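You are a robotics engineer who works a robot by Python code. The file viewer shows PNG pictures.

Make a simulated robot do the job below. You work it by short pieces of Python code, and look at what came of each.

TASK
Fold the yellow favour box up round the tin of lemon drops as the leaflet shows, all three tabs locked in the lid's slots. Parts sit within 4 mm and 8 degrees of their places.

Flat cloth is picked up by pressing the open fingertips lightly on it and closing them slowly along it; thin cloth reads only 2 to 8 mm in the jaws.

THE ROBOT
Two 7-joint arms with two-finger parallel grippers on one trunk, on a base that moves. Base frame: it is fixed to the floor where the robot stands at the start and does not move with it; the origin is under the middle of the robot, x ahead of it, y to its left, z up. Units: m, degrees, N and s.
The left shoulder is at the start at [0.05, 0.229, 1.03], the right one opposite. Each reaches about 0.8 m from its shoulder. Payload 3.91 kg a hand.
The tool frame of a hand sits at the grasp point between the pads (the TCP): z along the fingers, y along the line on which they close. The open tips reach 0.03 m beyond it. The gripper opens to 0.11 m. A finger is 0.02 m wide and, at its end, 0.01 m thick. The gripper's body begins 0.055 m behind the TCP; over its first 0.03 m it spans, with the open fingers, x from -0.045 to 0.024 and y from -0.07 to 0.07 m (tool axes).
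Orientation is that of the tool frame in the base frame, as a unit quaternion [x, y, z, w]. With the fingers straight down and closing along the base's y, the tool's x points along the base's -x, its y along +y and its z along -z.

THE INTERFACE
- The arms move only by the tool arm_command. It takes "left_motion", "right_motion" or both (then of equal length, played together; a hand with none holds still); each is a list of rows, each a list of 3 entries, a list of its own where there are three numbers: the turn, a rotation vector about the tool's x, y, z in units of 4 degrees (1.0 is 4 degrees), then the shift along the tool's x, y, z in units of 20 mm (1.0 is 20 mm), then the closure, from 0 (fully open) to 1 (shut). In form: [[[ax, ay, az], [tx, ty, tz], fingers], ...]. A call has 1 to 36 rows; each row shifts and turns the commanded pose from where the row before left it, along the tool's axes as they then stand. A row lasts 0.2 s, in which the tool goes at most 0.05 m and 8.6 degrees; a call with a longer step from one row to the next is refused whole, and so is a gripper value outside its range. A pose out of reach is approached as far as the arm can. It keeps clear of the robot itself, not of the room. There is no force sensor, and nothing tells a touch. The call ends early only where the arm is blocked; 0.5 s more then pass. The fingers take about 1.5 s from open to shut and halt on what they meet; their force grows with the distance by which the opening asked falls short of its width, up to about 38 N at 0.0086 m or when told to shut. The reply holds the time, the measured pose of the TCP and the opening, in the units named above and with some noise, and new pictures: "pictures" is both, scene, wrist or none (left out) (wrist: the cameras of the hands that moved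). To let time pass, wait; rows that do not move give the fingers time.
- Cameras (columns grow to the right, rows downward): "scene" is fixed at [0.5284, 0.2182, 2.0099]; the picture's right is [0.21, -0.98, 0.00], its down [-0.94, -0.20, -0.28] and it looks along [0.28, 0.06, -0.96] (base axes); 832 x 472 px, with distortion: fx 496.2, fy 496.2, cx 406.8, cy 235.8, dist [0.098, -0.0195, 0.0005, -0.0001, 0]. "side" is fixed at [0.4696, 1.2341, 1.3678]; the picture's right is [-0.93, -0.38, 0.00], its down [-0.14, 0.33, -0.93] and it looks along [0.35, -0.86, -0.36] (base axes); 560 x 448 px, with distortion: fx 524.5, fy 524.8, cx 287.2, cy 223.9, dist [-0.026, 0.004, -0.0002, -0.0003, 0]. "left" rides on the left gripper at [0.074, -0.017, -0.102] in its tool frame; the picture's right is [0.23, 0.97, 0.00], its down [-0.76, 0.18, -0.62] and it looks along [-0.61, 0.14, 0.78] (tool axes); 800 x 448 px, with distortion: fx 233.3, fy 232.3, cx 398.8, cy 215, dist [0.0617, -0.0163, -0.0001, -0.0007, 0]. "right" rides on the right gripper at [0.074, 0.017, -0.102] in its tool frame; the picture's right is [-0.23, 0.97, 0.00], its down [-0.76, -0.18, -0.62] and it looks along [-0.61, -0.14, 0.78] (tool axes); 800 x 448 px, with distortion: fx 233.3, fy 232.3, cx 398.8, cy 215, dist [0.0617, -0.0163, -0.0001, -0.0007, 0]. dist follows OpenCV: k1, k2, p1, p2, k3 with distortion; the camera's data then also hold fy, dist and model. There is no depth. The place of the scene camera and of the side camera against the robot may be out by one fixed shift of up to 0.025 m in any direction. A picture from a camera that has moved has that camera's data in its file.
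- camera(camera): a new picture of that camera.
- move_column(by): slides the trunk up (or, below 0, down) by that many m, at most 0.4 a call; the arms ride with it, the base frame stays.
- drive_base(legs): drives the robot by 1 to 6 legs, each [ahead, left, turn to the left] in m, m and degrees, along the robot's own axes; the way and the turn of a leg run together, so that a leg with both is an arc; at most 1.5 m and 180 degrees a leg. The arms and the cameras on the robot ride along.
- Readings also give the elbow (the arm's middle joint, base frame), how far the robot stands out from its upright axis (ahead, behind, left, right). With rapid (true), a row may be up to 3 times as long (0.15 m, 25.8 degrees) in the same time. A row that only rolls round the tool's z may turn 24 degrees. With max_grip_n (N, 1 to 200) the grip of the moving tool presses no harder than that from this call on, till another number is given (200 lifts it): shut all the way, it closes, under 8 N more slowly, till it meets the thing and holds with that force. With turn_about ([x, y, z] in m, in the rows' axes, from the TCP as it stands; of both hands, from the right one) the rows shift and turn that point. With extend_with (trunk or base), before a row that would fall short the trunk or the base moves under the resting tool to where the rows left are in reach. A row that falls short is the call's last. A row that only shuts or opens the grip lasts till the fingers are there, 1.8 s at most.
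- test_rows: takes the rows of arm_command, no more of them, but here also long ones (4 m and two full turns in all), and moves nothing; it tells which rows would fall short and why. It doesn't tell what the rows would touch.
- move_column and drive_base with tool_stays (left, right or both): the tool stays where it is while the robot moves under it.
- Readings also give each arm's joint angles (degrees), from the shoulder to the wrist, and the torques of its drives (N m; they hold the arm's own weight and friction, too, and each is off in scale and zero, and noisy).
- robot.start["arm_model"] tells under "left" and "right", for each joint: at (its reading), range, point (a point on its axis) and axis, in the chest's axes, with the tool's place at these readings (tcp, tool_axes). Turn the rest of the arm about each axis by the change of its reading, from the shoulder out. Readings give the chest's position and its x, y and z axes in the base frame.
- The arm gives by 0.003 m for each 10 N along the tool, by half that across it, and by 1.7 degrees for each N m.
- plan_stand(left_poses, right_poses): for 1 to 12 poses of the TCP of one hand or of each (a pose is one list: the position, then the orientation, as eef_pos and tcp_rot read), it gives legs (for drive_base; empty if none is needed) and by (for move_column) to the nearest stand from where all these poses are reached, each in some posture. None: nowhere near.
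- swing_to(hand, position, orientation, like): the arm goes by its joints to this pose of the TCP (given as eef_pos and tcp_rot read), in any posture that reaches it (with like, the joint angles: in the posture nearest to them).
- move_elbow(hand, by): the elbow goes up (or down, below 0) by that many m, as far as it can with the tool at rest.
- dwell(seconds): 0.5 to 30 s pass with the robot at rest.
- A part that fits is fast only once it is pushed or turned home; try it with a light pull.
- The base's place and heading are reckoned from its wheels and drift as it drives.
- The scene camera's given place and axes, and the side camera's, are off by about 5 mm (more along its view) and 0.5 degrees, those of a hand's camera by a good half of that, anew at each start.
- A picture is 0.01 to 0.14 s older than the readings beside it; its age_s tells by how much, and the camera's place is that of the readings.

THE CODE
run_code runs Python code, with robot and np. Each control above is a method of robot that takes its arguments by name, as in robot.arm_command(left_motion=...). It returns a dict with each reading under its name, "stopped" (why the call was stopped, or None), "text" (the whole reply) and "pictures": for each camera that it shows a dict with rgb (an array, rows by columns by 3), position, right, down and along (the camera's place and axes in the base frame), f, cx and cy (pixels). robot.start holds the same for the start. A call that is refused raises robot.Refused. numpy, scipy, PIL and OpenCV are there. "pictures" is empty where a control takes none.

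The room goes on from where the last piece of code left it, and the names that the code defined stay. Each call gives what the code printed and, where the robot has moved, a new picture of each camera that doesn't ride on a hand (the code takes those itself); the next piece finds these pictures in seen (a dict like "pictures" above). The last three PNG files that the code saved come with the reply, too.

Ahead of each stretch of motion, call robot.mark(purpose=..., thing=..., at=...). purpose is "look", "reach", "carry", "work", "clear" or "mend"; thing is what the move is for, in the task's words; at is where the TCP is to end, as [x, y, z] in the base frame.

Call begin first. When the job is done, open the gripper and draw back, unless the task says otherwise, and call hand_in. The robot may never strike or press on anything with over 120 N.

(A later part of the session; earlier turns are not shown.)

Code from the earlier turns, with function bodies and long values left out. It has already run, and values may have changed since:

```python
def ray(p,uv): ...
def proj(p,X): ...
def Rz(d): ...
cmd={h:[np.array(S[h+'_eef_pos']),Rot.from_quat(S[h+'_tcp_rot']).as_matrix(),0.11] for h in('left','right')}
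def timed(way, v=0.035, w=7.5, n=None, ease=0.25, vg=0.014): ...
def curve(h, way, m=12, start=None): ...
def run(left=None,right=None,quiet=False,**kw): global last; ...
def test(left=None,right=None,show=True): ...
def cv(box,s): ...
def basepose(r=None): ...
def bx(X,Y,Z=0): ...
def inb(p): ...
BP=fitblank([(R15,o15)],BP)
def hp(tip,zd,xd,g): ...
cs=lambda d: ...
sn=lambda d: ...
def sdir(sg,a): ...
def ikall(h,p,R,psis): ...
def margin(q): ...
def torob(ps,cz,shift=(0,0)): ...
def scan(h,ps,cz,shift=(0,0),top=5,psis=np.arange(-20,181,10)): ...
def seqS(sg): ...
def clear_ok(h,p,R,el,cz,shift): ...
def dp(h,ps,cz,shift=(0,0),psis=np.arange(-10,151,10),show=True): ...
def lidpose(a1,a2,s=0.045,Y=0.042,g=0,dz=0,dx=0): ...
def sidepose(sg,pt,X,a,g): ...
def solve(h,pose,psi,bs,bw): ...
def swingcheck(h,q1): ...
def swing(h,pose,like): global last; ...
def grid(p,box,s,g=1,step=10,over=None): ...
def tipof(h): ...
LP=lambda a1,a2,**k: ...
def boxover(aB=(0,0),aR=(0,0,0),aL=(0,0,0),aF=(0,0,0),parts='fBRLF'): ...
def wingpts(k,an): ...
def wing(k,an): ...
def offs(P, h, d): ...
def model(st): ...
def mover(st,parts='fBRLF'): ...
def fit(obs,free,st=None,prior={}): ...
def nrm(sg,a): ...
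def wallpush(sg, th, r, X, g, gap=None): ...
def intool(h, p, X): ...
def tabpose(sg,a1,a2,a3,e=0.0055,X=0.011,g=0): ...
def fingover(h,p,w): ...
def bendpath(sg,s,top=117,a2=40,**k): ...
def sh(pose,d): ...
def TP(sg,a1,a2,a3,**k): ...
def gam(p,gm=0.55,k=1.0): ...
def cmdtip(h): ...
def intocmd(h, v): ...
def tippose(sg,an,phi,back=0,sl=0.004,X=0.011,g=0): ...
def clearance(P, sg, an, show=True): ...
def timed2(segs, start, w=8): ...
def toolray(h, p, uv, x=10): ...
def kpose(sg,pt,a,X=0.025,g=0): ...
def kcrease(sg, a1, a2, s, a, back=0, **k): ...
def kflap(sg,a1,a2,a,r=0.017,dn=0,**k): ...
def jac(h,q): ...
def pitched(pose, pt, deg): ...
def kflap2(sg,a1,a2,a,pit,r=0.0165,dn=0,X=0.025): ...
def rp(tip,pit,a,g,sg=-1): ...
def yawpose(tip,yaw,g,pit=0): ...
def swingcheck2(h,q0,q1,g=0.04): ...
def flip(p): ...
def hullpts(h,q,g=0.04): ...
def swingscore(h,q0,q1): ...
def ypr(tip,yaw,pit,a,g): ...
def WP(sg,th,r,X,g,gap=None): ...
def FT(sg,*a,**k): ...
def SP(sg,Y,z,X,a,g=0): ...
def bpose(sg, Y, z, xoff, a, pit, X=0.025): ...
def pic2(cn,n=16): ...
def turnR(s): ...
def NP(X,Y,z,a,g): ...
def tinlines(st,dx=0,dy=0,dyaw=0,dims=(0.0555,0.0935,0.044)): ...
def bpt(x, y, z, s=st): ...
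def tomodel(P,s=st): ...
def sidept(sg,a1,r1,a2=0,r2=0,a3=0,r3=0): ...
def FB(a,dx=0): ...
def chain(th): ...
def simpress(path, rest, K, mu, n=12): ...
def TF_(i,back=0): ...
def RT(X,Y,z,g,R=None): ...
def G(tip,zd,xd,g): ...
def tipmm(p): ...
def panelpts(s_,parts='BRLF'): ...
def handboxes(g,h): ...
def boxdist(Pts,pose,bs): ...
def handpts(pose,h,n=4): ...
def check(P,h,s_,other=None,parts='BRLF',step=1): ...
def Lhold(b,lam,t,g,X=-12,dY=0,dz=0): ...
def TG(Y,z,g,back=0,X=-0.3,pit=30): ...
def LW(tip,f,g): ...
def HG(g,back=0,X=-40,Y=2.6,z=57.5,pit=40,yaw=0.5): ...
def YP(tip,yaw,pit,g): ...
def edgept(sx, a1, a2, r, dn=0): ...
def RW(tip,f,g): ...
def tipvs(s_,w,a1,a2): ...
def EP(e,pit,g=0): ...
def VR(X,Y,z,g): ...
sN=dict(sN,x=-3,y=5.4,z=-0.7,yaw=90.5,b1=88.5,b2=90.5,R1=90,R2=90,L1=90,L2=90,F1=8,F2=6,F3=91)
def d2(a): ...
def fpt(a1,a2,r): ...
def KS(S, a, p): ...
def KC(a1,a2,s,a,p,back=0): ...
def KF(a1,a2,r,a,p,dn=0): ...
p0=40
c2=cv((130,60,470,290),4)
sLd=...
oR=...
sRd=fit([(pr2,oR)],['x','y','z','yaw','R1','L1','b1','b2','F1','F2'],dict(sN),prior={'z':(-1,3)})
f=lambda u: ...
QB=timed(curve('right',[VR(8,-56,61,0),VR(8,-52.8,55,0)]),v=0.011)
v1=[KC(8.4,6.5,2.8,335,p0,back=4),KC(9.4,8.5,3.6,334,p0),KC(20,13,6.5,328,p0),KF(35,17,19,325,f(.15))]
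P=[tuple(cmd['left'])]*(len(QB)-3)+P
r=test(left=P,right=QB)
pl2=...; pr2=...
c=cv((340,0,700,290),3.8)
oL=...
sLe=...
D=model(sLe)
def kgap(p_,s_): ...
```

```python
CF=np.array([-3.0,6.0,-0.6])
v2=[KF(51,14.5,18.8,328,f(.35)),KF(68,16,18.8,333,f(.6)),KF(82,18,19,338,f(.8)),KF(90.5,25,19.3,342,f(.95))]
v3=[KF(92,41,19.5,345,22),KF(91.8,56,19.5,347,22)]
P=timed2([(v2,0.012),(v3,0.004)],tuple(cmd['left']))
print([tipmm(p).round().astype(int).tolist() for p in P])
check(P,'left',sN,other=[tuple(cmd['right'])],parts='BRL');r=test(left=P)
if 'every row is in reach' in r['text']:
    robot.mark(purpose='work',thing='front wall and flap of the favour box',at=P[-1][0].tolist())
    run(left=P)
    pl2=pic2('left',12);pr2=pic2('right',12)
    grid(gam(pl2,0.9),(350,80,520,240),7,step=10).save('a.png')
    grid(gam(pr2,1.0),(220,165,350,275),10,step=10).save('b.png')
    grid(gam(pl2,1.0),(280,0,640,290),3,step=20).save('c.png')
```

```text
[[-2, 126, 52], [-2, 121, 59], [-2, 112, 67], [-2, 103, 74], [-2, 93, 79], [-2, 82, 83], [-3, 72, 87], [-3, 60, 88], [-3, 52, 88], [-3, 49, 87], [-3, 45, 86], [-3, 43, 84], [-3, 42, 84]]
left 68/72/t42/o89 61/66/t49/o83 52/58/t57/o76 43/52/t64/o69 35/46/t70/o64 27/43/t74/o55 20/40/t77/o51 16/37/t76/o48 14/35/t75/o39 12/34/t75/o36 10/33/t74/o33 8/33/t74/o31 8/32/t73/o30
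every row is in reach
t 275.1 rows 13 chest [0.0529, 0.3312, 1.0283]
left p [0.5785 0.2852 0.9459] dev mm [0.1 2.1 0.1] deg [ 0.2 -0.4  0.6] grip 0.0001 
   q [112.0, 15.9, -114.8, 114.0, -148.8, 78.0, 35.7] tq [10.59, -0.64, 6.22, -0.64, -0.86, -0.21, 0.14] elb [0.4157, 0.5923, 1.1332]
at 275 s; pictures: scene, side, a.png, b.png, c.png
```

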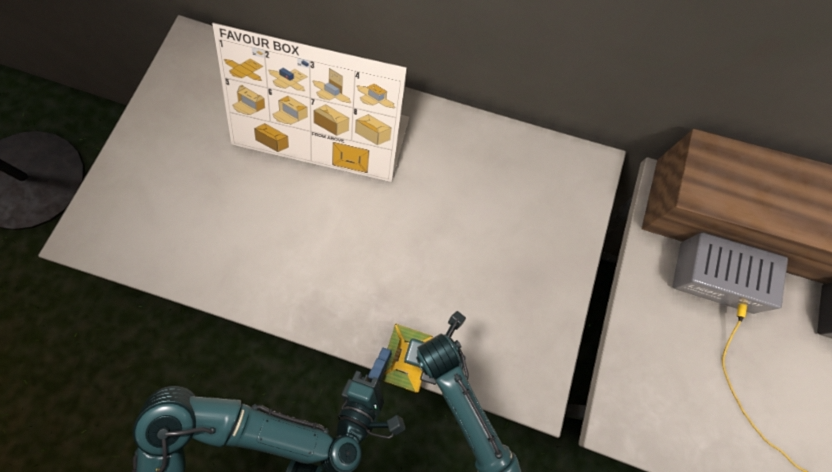

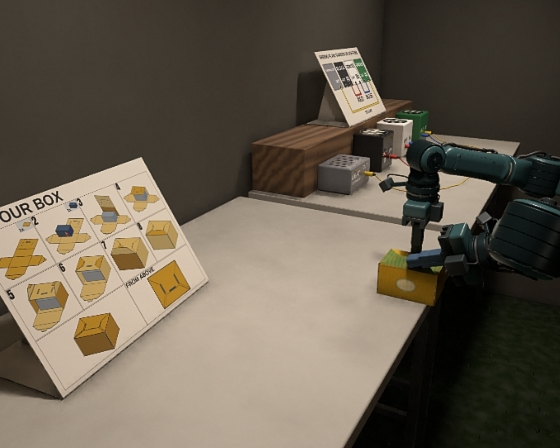

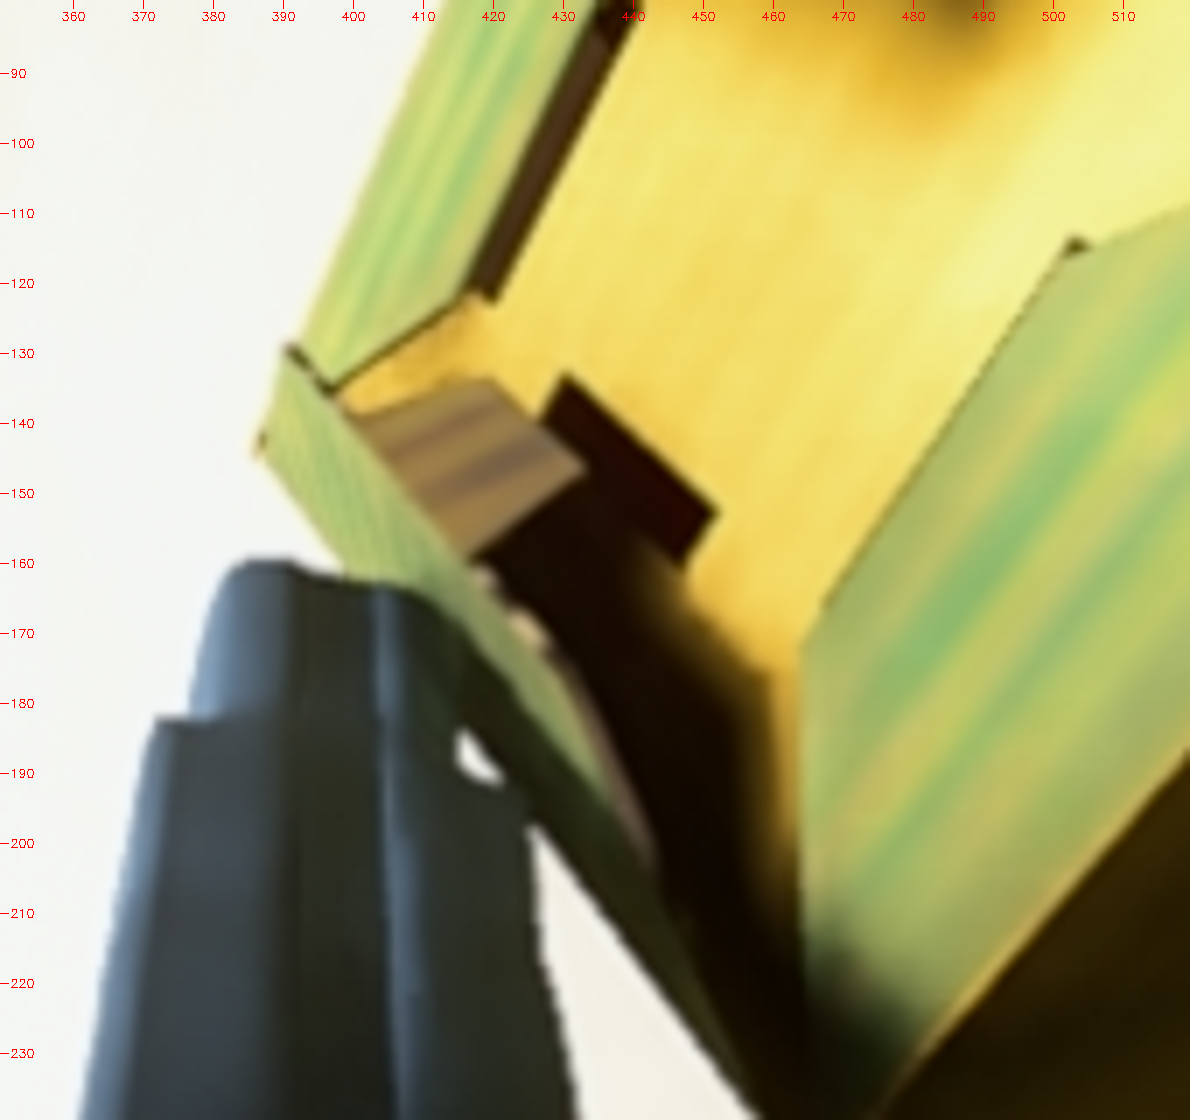

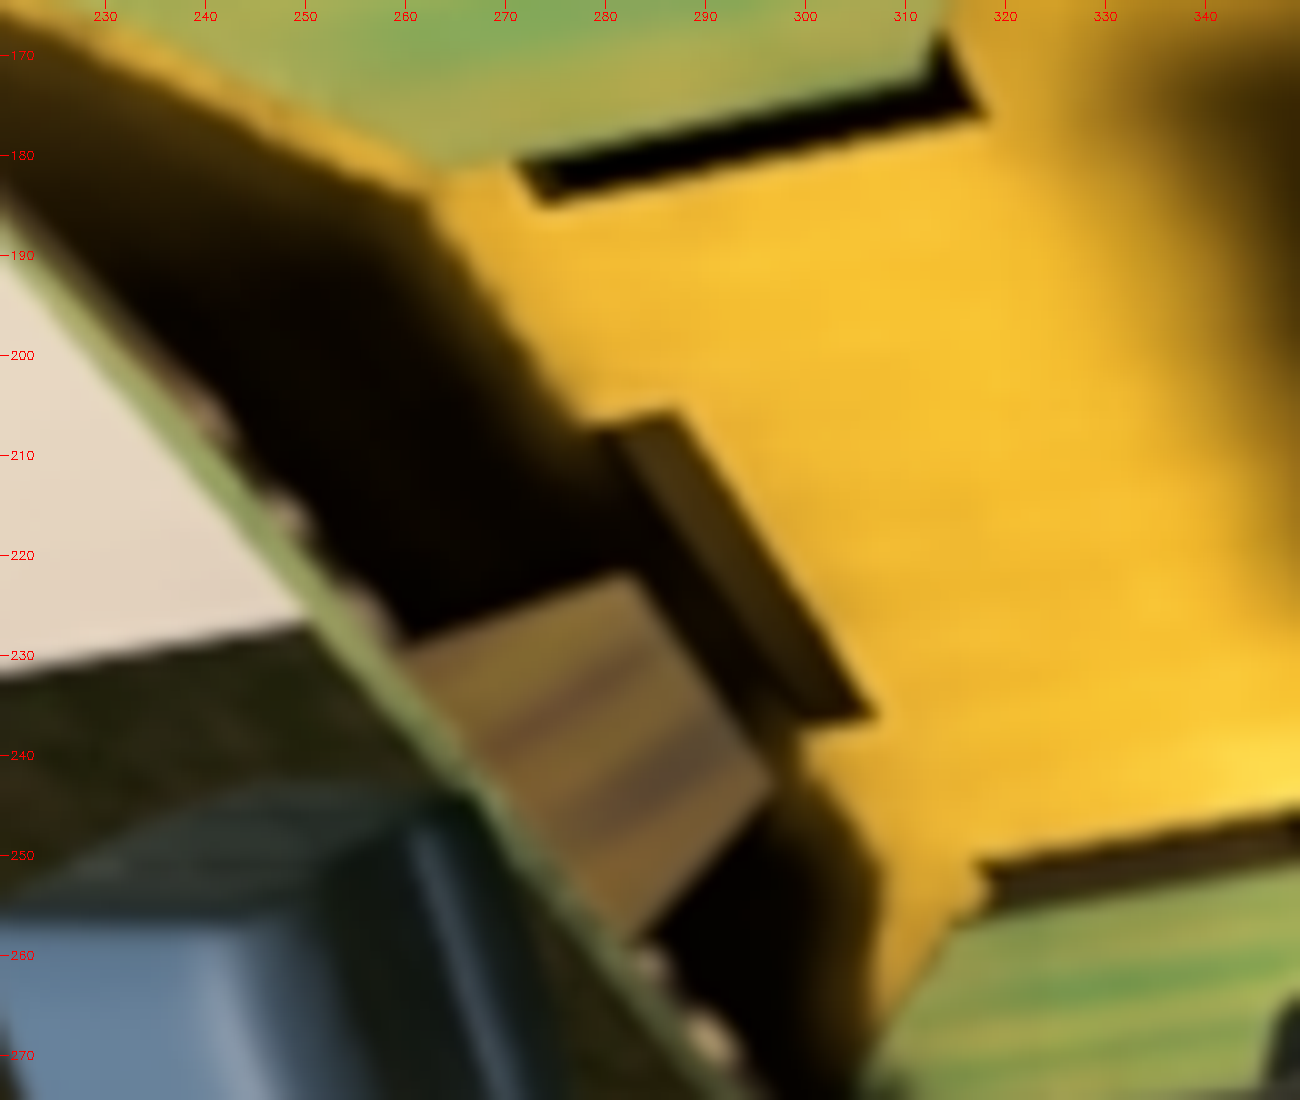

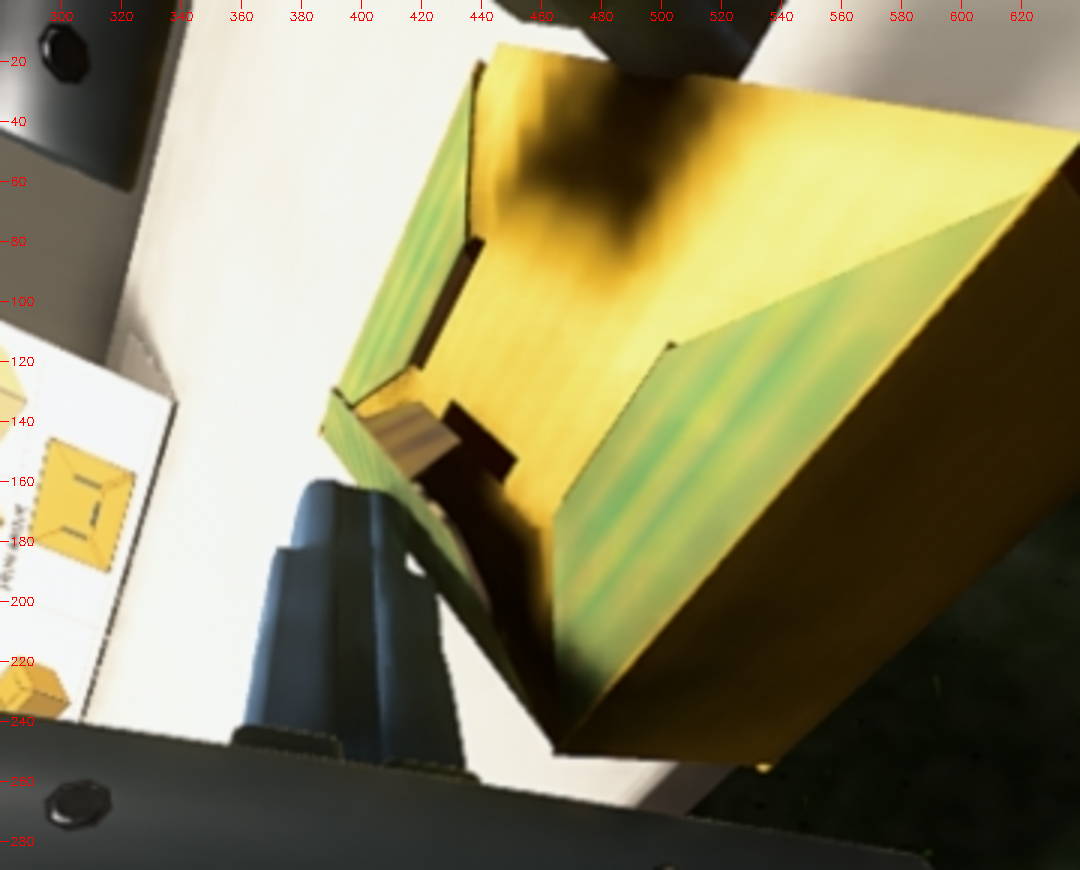

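```python
c=cv((350,80,520,240),7);c2=cv((220,165,350,275),10);c3=cv((280,0,640,290),3)
oL={'Sf0r':c(567,371),'Sf0l':c(720,512),'Sf1l':c(682,570),'Si1r':c(495,304),'Ft-':c(490,376),'Ft+':c(587,467),'Fb+':c(468,560),'Ff-':c(288,346),'Ff+':c(548,640),'Fw-':c(255,457),'Btr':c3(499,43),'Si0r':c3(484,240),'Fh+':c3(762,768),'Si0l':c(1076,236)}
sLf=fit([(pl2,oL)],['x','y','z','yaw','F1','F2','F3','b1','b2'],dict(sLe,F1=92,F2=52),prior={'z':(-0.3,2),'F3':(91,2),'b1':(88.4,.7),'b2':(91,1)})
D=model(sLf);print({kk:(proj(pl2,[D[kk]])[0]-oL[kk]).round(1).tolist() for kk in oL});kgap(pl2,sLf)
for kk in ['cfl','cfr','Fw-','Fw+','Ff-','Ff+','Sf']: print(kk,intocmd('left',intool('left',pl2,D[kk])).round(1))
oR={'Sf0r':c2(679,406),'Sf1r':c2(590,428),'Sf0l':c2(882,718),'Sf1l':c2(800,735),'Si0r':c2(992,119),'Si1r':c2(541,210),'Si1l':c2(972,858),'Ft-':c2(631,568),'Ft+':c2(776,783),'Fb-':c2(398,652),'Fb+':c2(635,945),'Ff-':c2(205,408)}
sRf=fit([(pr2,oR)],['x','y','z','yaw','F1','F2','F3','b1','b2'],dict(sLf),prior={'x':(-1.5,2),'y':(5,3),'z':(0,1.5),'F3':(91,2),'b1':(88.4,.5),'b2':(91,.6)})
for s_ in(sLf,sRf):
    for a2 in(s_['F2'],64,68,72,88): print(round(s_['F1'],1),round(a2),*tipvs(s_,'F',s_['F1'],a2))
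def tri(kk):
    A=[];b=[]
    for p_,o_,s_ in((pl2,oL,sLf),(pr2,oR,sRf)):
        o,d=ray(p_,o_[kk]);d=d/np.linalg.norm(d);o=o-model(s_)['Sf'];M=np.eye(3)-np.outer(d,d);A.append(M);b.append(M@o)
    x=np.linalg.lstsq(np.vstack(A),np.concatenate(b),rcond=None)[0];return (Rz(-BP[3]-180)@x*1000).round(1)
for kk in['Ft-','Ft+','Fb+','Ff-','Sf0r','Sf0l','Sf1l']: print(kk,tri(kk))
```

```text
rms 1.18 x=-2.2±0.4 y=3.2±0.4 z=1.1±0.4 yaw=90.8±0.2 F1=93.3±0.5 F2=44.2±1.3 F3=90.9±1.5 b1=88.4±0.4 b2=90.8±0.5
{'Sf0r': [-0.6, -0.6], 'Sf0l': [0.5, -0.5], 'Sf1l': [0.1, 0.6], 'Si1r': [-0.4, 0.8], 'Ft-': [-1.0, -0.1], 'Ft+': [-0.9, 0.4], 'Fb+': [-0.1, -1.5], 'Ff-': [-1.1, -1.6], 'Ff+': [3.3, 3.9], 'Fw-': [0.8, -0.9], 'Btr': [-1.3, 0.2], 'Si0r': [0.7, 0.4], 'Fh+': [-1.0, -1.0], 'Si0l': [0.2, -0.9]}
r 16.3 gap of the ball 0.2 n [-0.49 -0.81 -0.32]
cfl [-65.   47.5  -0.5]
cfr [56.4 47.9 -1.2]
Fw- [54.8 44.2 65.3]
Fw+ [-62.6  43.8  66. ]
Ff- [26.  23.8 84.1]
Ff+ [-33.4  23.6  84.5]
Sf [-3.8 17.  65. ]
rms 0.4 x=-2.0±0.4 y=3.5±0.7 z=-0.5±0.9 yaw=90.4±0.4 F1=93.4±0.8 F2=45.3±2.6 F3=90.3±1.8 b1=88.4±0.4 b2=91.0±0.5
93.3 44 [ 0.  -0.9 10.7] [-0.1  6.7 19.3]
93.3 64 [ 0.  -2.6  0.7] [-0.   1.6 11.4]
93.3 68 [ 0.  -2.6 -1.4] [-0.   0.9  9.6]
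93.3 72 [ 0.  -2.3 -3.5] [-0.   0.4  7.7]
93.3 88 [  0.   -0.  -11.4] [ 0.  -0.5  0.1]
93.4 45 [ 0.  -1.1 10.4] [-0.   6.4 19.1]
93.4 64 [ 0.  -2.7  0.9] [-0.   1.7 11.5]
93.4 68 [ 0.  -2.6 -1.2] [-0.   1.   9.7]
93.4 72 [ 0.  -2.4 -3.3] [-0.   0.5  7.9]
93.4 88 [  0.   -0.1 -11.2] [ 0.  -0.4  0.3]
Ft- [ 9.1 -1.1  9.9]
Ft+ [-9.1 -1.4 10.3]
Fb+ [-13.1   7.   19.1]
Ff- [29.3  7.7 18.2]
Sf0r [13.6 -2.7 -0.4]
Sf0l [-13.7  -2.9  -0.2]
Sf1l [-13.7   2.7   0.2]
at 275 s; pictures: none, as the robot has not moved
```

```python
CF=np.array([-3.8,3.4,-0.9])
def KE(a1,a2,s,a,p,dn=0): return KS(fpt(a1,a2,27.7)+0.6*d2(a1+a2-90)+(4+dn)*d2(a+90)-s*d2(a),a,p)
print(tipmm(KF(93.3,44.5,16.3,347,22)),cmdtip('left'))
v5=[KF(93.3,52,24,349,22),KE(93.3,56,1,351,22),KE(93.3,57.5,4.5,352,22)]
v6=[KE(92,60,4.5,352,22),KE(90.8,62.5,4.5,352,22)]
P=timed2([(v5,0.004),(v6,0.0012)],tuple(cmd['left']))
print([tipmm(p).round(1).tolist() for p in P])
check(P,'left',sN,other=[tuple(cmd['right'])],parts='BRL');r=test(left=P)
if 'every row is in reach' in r['text']:
    robot.mark(purpose='work',thing='front tab into its slot',at=P[-1][0].tolist())
    run(left=P)
    pl2=pic2('left',12);pr2=pic2('right',12)
    grid(gam(pl2,0.8),(370,110,490,220),10,step=10).save('a.png')
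    grid(gam(pr2,0.9),(220,165,350,275),10,step=10).save('b.png')
```

```text
[-2.898  42.9101 83.2871] [-2.898  42.1876 83.5915]
[[-2.9, 41.3, 84.0], [-2.9, 38.5, 85.3], [-2.9, 34.9, 86.5], [-2.9, 31.2, 87.7], [-2.9, 27.5, 88.2], [-2.9, 23.8, 88.1], [-2.9, 25.0, 87.7], [-2.9, 25.8, 87.3], [-2.9, 26.1, 87.2]]
left 8/32/t74/o29 9/33/t75/o27 11/33/t76/o24 12/33/t77/o21 13/33/t78/o19 13/33/t78/o19 12/33/t78/o19 12/33/t78/o20 12/33/t78/o20
every row is in reach
t 277.0 rows 9 chest [0.0528, 0.3313, 1.0281]
left p [0.5765 0.2653 0.9494] dev mm [-0.2 -0.9 -0.2] deg [-0.2 -0.3  0.1] grip 0.0001 
   q [113.6, 11.2, -114.9, 110.9, -144.9, 78.9, 32.2] tq [10.48, 2.35, 4.49, -1.69, -0.63, 0.19, 0.1] elb [0.4154, 0.5676, 1.1456]
at 277 s; pictures: scene, side, a.png, b.png
```

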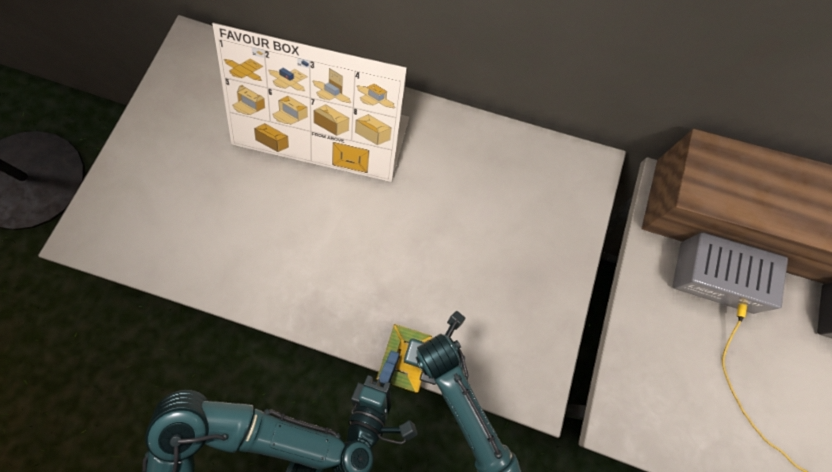

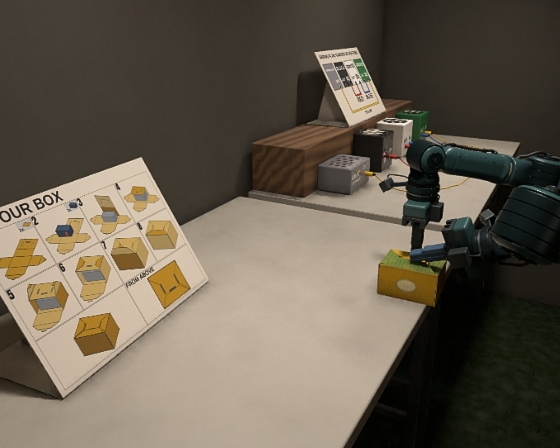

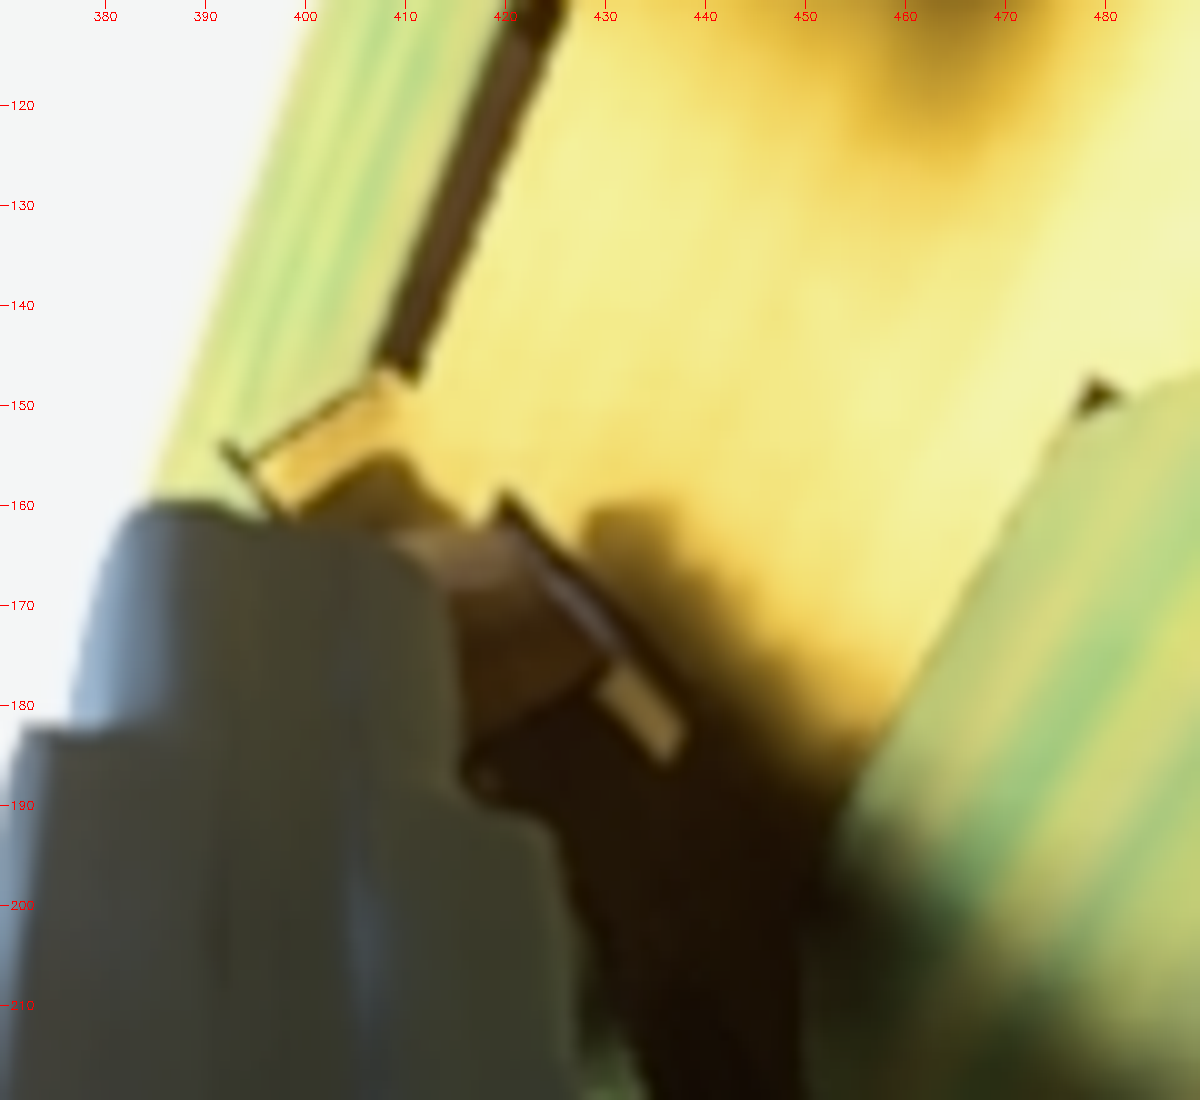

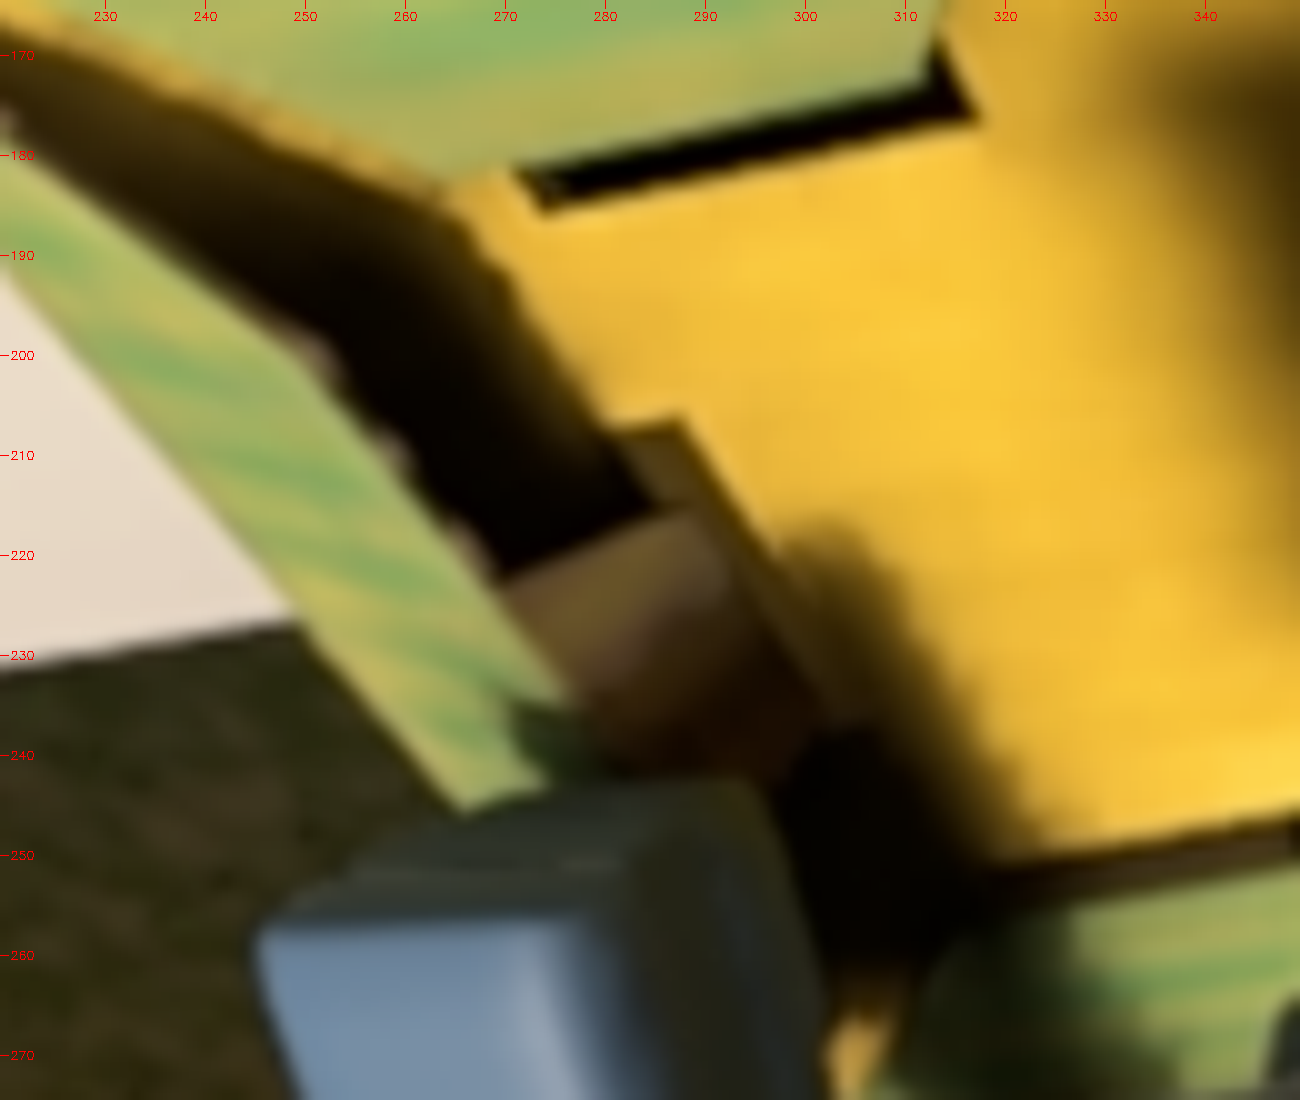

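```python
pr3=pic2('right',30);pl3=pic2('left',30)
grid(gam(pr3,0.45,1.3),(255,195,315,255),18,step=5).save('b.png')
grid(gam(pl3,0.45,1.3),(400,150,450,200),20,step=5).save('a.png')
grid(gam(pr3,1.0),(160,120,330,290),6,step=10,over=mover(dict(sRf,F2=60),'F')).save('c.png')
```

```text
at 277 s; pictures: b.png, a.png, c.png
```

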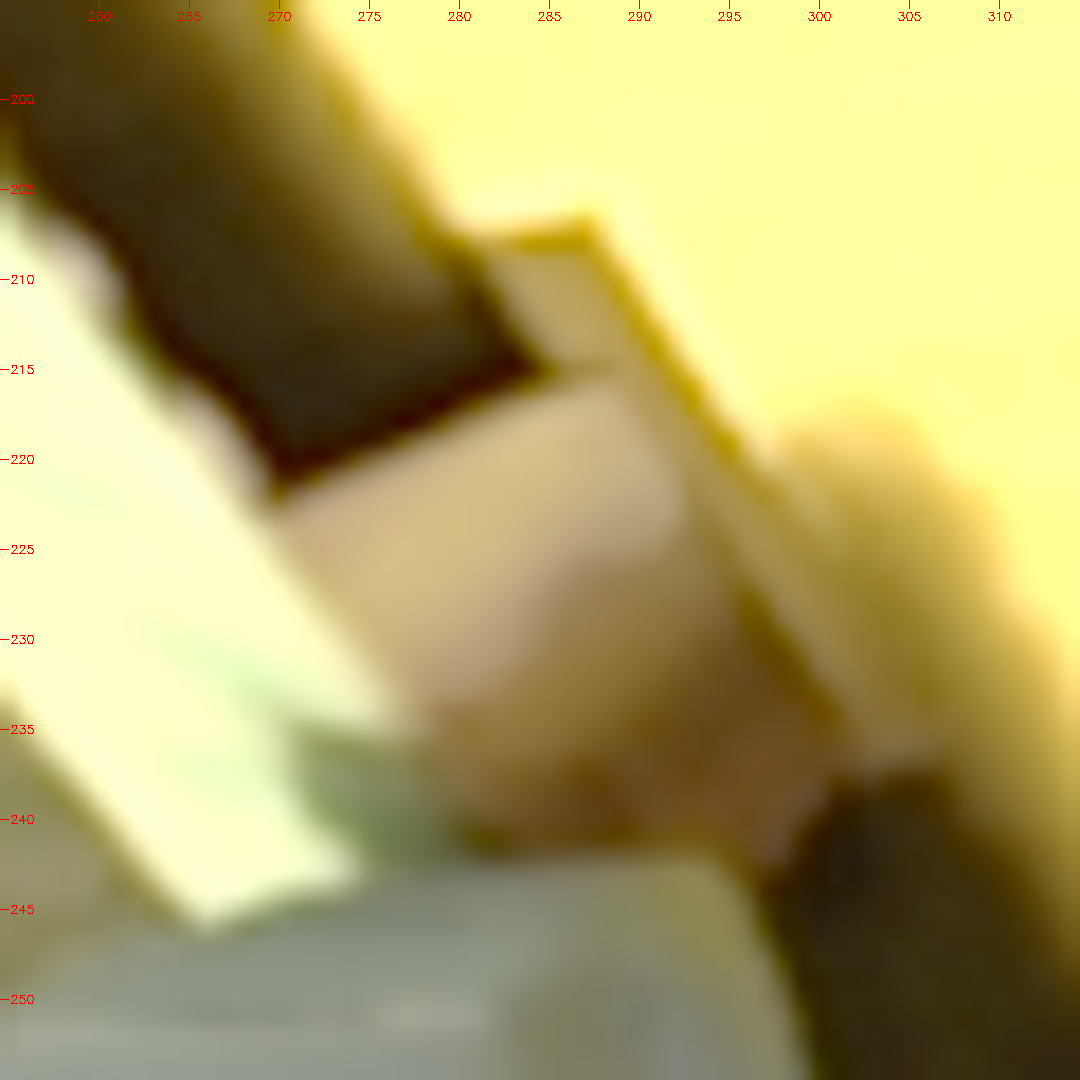

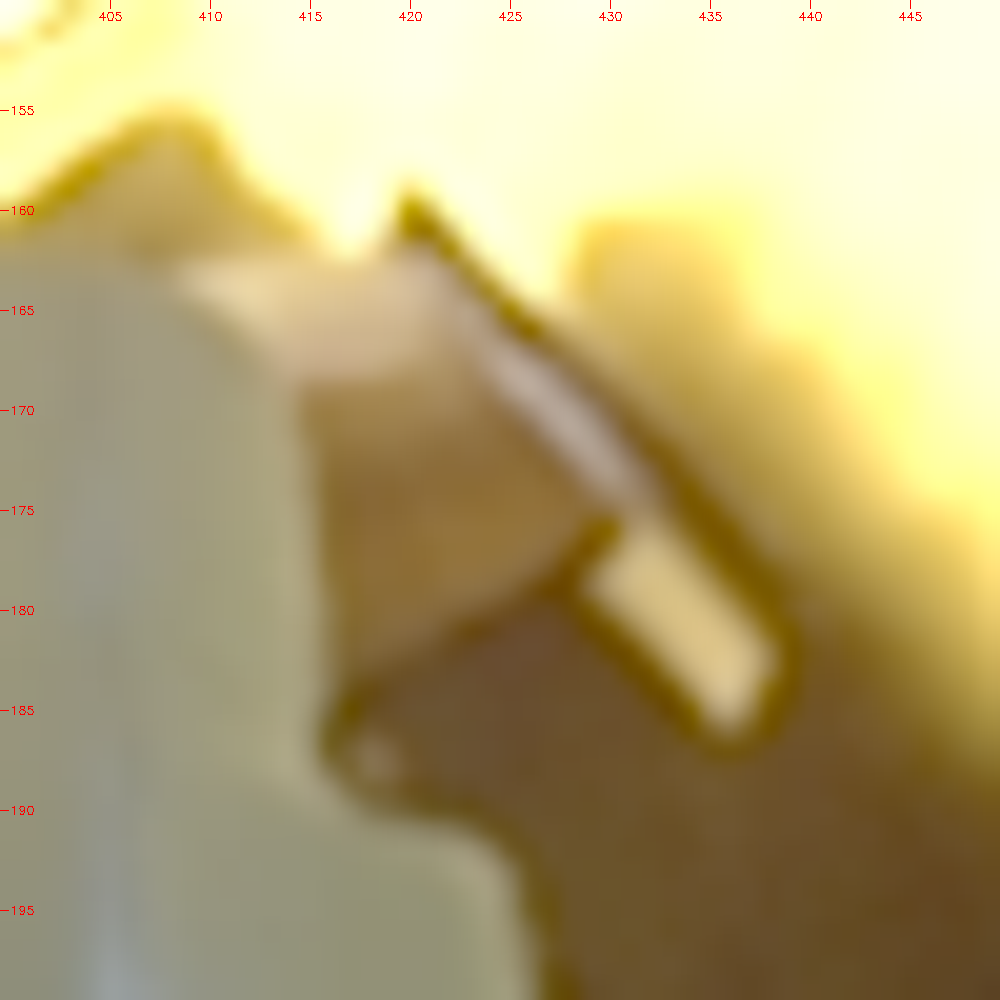

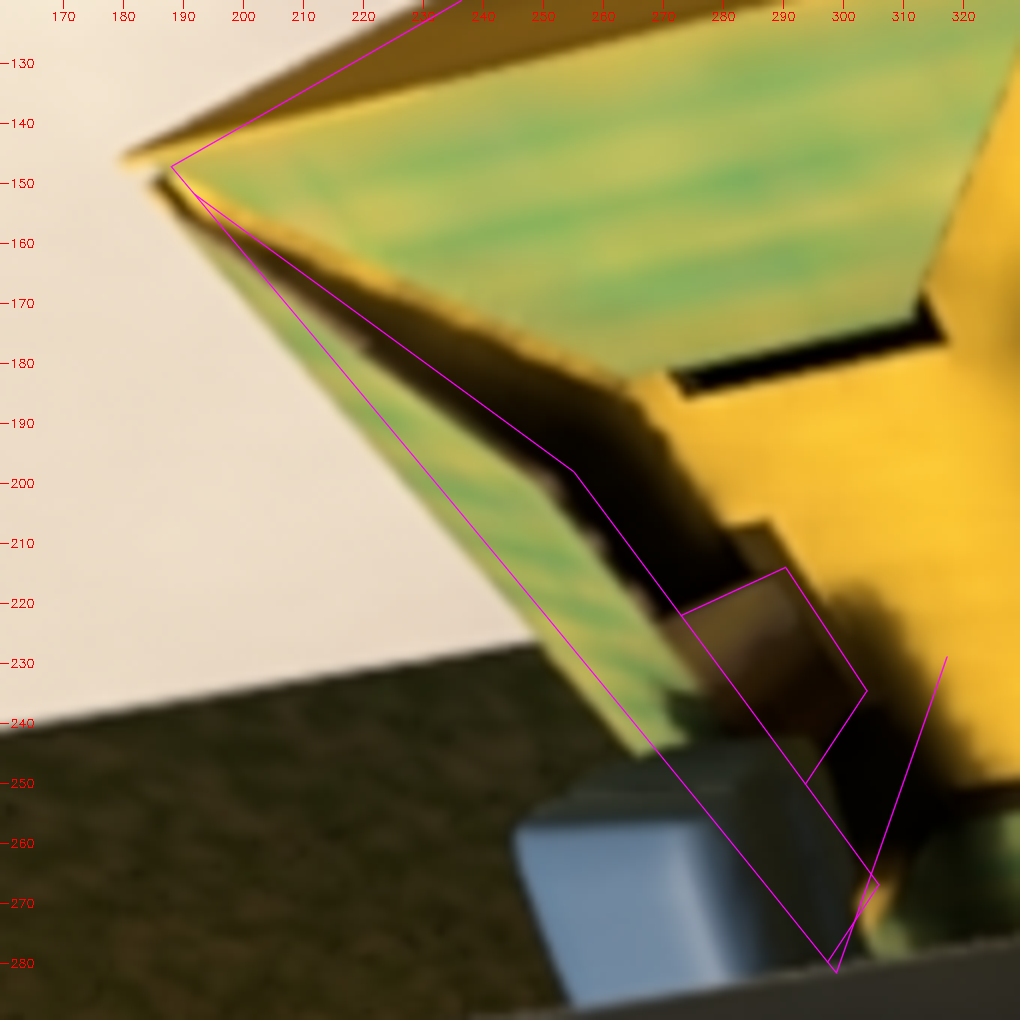

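```python
c=cv((400,150,450,200),20);c2=cv((255,195,315,255),18);c3=cv((160,120,330,290),6);c4=cv((370,110,490,220),10);c5=cv((220,165,350,275),10)
oL={'Sf0r':c(405,175),'Sf0l':c(808,650),'Sf1l':c(735,765),'Ft-':c(395,262),'Ft+':c(603,505),'Si1r':c4(417,387),'Si0l':c4(1095,375),'Ff-':c4(226,444)}
oR={'Sf0r':c2(593,212),'Sf1r':c2(440,240),'Sf0l':c2(955,760),'Si0r':c5(986,124),'Si1r':c5(541,216),'Ft-':c2(597,372),'Ft+':c2(855,752),'Fb-':c2(272,502),'Ff-':c3(545,480),'Fw-':c3(155,180),'Rw+':c3(118,160)}
sRg=fit([(pr3,oR)],['x','y','z','F1','F2','F3'],dict(sRf,F2=59),prior={'x':(-2,1.5),'y':(3.5,2),'z':(-0.5,1),'F3':(90.6,1.5)})
sLg=fit([(pl3,oL)],['x','y','z','F1','F2','F3'],dict(sRg,yaw=sLf['yaw']),prior={'x':(-2,2),'y':(3.5,3),'z':(0,1.5),'F3':(90.6,1.5),'F1':(sRg['F1'],1)})
for s_ in(sRg,sLg):
    for a2 in(s_['F2'],64,68): print(round(s_['F1'],1),round(a2),*tipvs(s_,'F',s_['F1'],a2))
def tri(kk,sets):
    A=[];b=[]
    for p_,o_,s_ in sets:
        o,d=ray(p_,o_[kk]);d=d/np.linalg.norm(d);o=o-model(s_)['Sf'];M=np.eye(3)-np.outer(d,d);A.append(M);b.append(M@o)
    x=np.linalg.lstsq(np.vstack(A),np.concatenate(b),rcond=None)[0];return (Rz(-BP[3]-180)@x*1000).round(1)
for kk in['Ft-','Ft+','Ff-','Sf0r','Sf0l']: print(kk,tri(kk,((pl3,oL,sLg),(pr3,oR,sRg))))
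D=model(sLg);E_=(D['Ff+']+D['Ff-'])/2;a_,b_=intool('left',pl3,D['Ff+']),intool('left',pl3,D['Ff-']);t_=(26-a_[2])/(b_[2]-a_[2]);print('edge at the tip, tool frame',(a_+(b_-a_)*t_).round(1),'slot by cmd',intocmd('left',intool('left',pl3,D['Sf'])).round(1),'hinge',intocmd('left',intool('left',pl3,(D['Fh+']+D['Fh-'])/2)).round(1))
```

```text
rms 0.5 x=-2.5±0.2 y=4.9±0.4 z=-0.7±0.4 F1=92.7±0.3 F2=60.0±1.0 F3=89.7±1.4
rms 0.87 x=-3.3±0.8 y=4.3±0.4 z=0.1±0.7 F1=92.7±0.3 F2=59.5±1.1 F3=89.6±1.4
92.7 60 [ 0.  -1.9  3.4] [-0.   3.4 13.6]
92.7 64 [ 0.  -2.   1.3] [-0.   2.6 11.9]
92.7 68 [ 0.  -2.  -0.8] [-0.   1.9 10.1]
92.7 59 [ 0.  -1.9  3.7] [-0.1  3.5 13.8]
92.7 64 [ 0.  -2.1  1.3] [-0.   2.6 11.8]
92.7 68 [ 0.  -2.  -0.8] [-0.   1.9 10.1]
Ft- [ 8.9 -1.7  2.9]
Ft+ [-8.7 -2.9  4.6]
Ff- [29.6  4.6 13.1]
Sf0r [13.8 -2.9  0.3]
Sf0l [-14.4  -2.1  -0.8]
edge at the tip, tool frame [ 0.1 11.1 26. ] slot by cmd [-2.6 21.3 63.9] hinge [-3.4 52.6 -1.5]
at 277 s; pictures: none, as the robot has not moved
```

```python
def shf(p,d): return sh(p,np.array(d)/1000)
P=timed([tuple(cmd['left']),shf(KE(90.8,62.5,4.5,353,22),[0,2.0,-1.4])],v=0.001)
robot.mark(purpose='work',thing='front tab into its slot',at=P[-1][0].tolist())
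run(left=P)
pr3=pic2('right',24);pl3=pic2('left',24)
grid(gam(pr3,0.45,1.3),(255,195,315,255),18,step=5).save('b.png')
grid(gam(pl3,0.45,1.3),(400,150,450,200),20,step=5).save('a.png')
grid(gam(pr3,1.0),(160,120,330,290),6,step=10,over=mover(sRg,'F')).save('c.png')
```

```text
t 278.1 rows 5 chest [0.053, 0.3313, 1.0281]
left p [0.5769 0.2695 0.9481] dev mm [ 0.   1.7 -0.2] deg [-0.1 -0.1 -0.1] grip 0.0001 
   q [113.8, 11.3, -115.2, 110.9, -144.6, 78.8, 31.3] tq [10.98, 2.0, 5.06, -1.41, -0.42, 0.23, 0.0] elb [0.416, 0.5673, 1.1471]
at 278 s; pictures: scene, side, b.png, a.png, c.png
```

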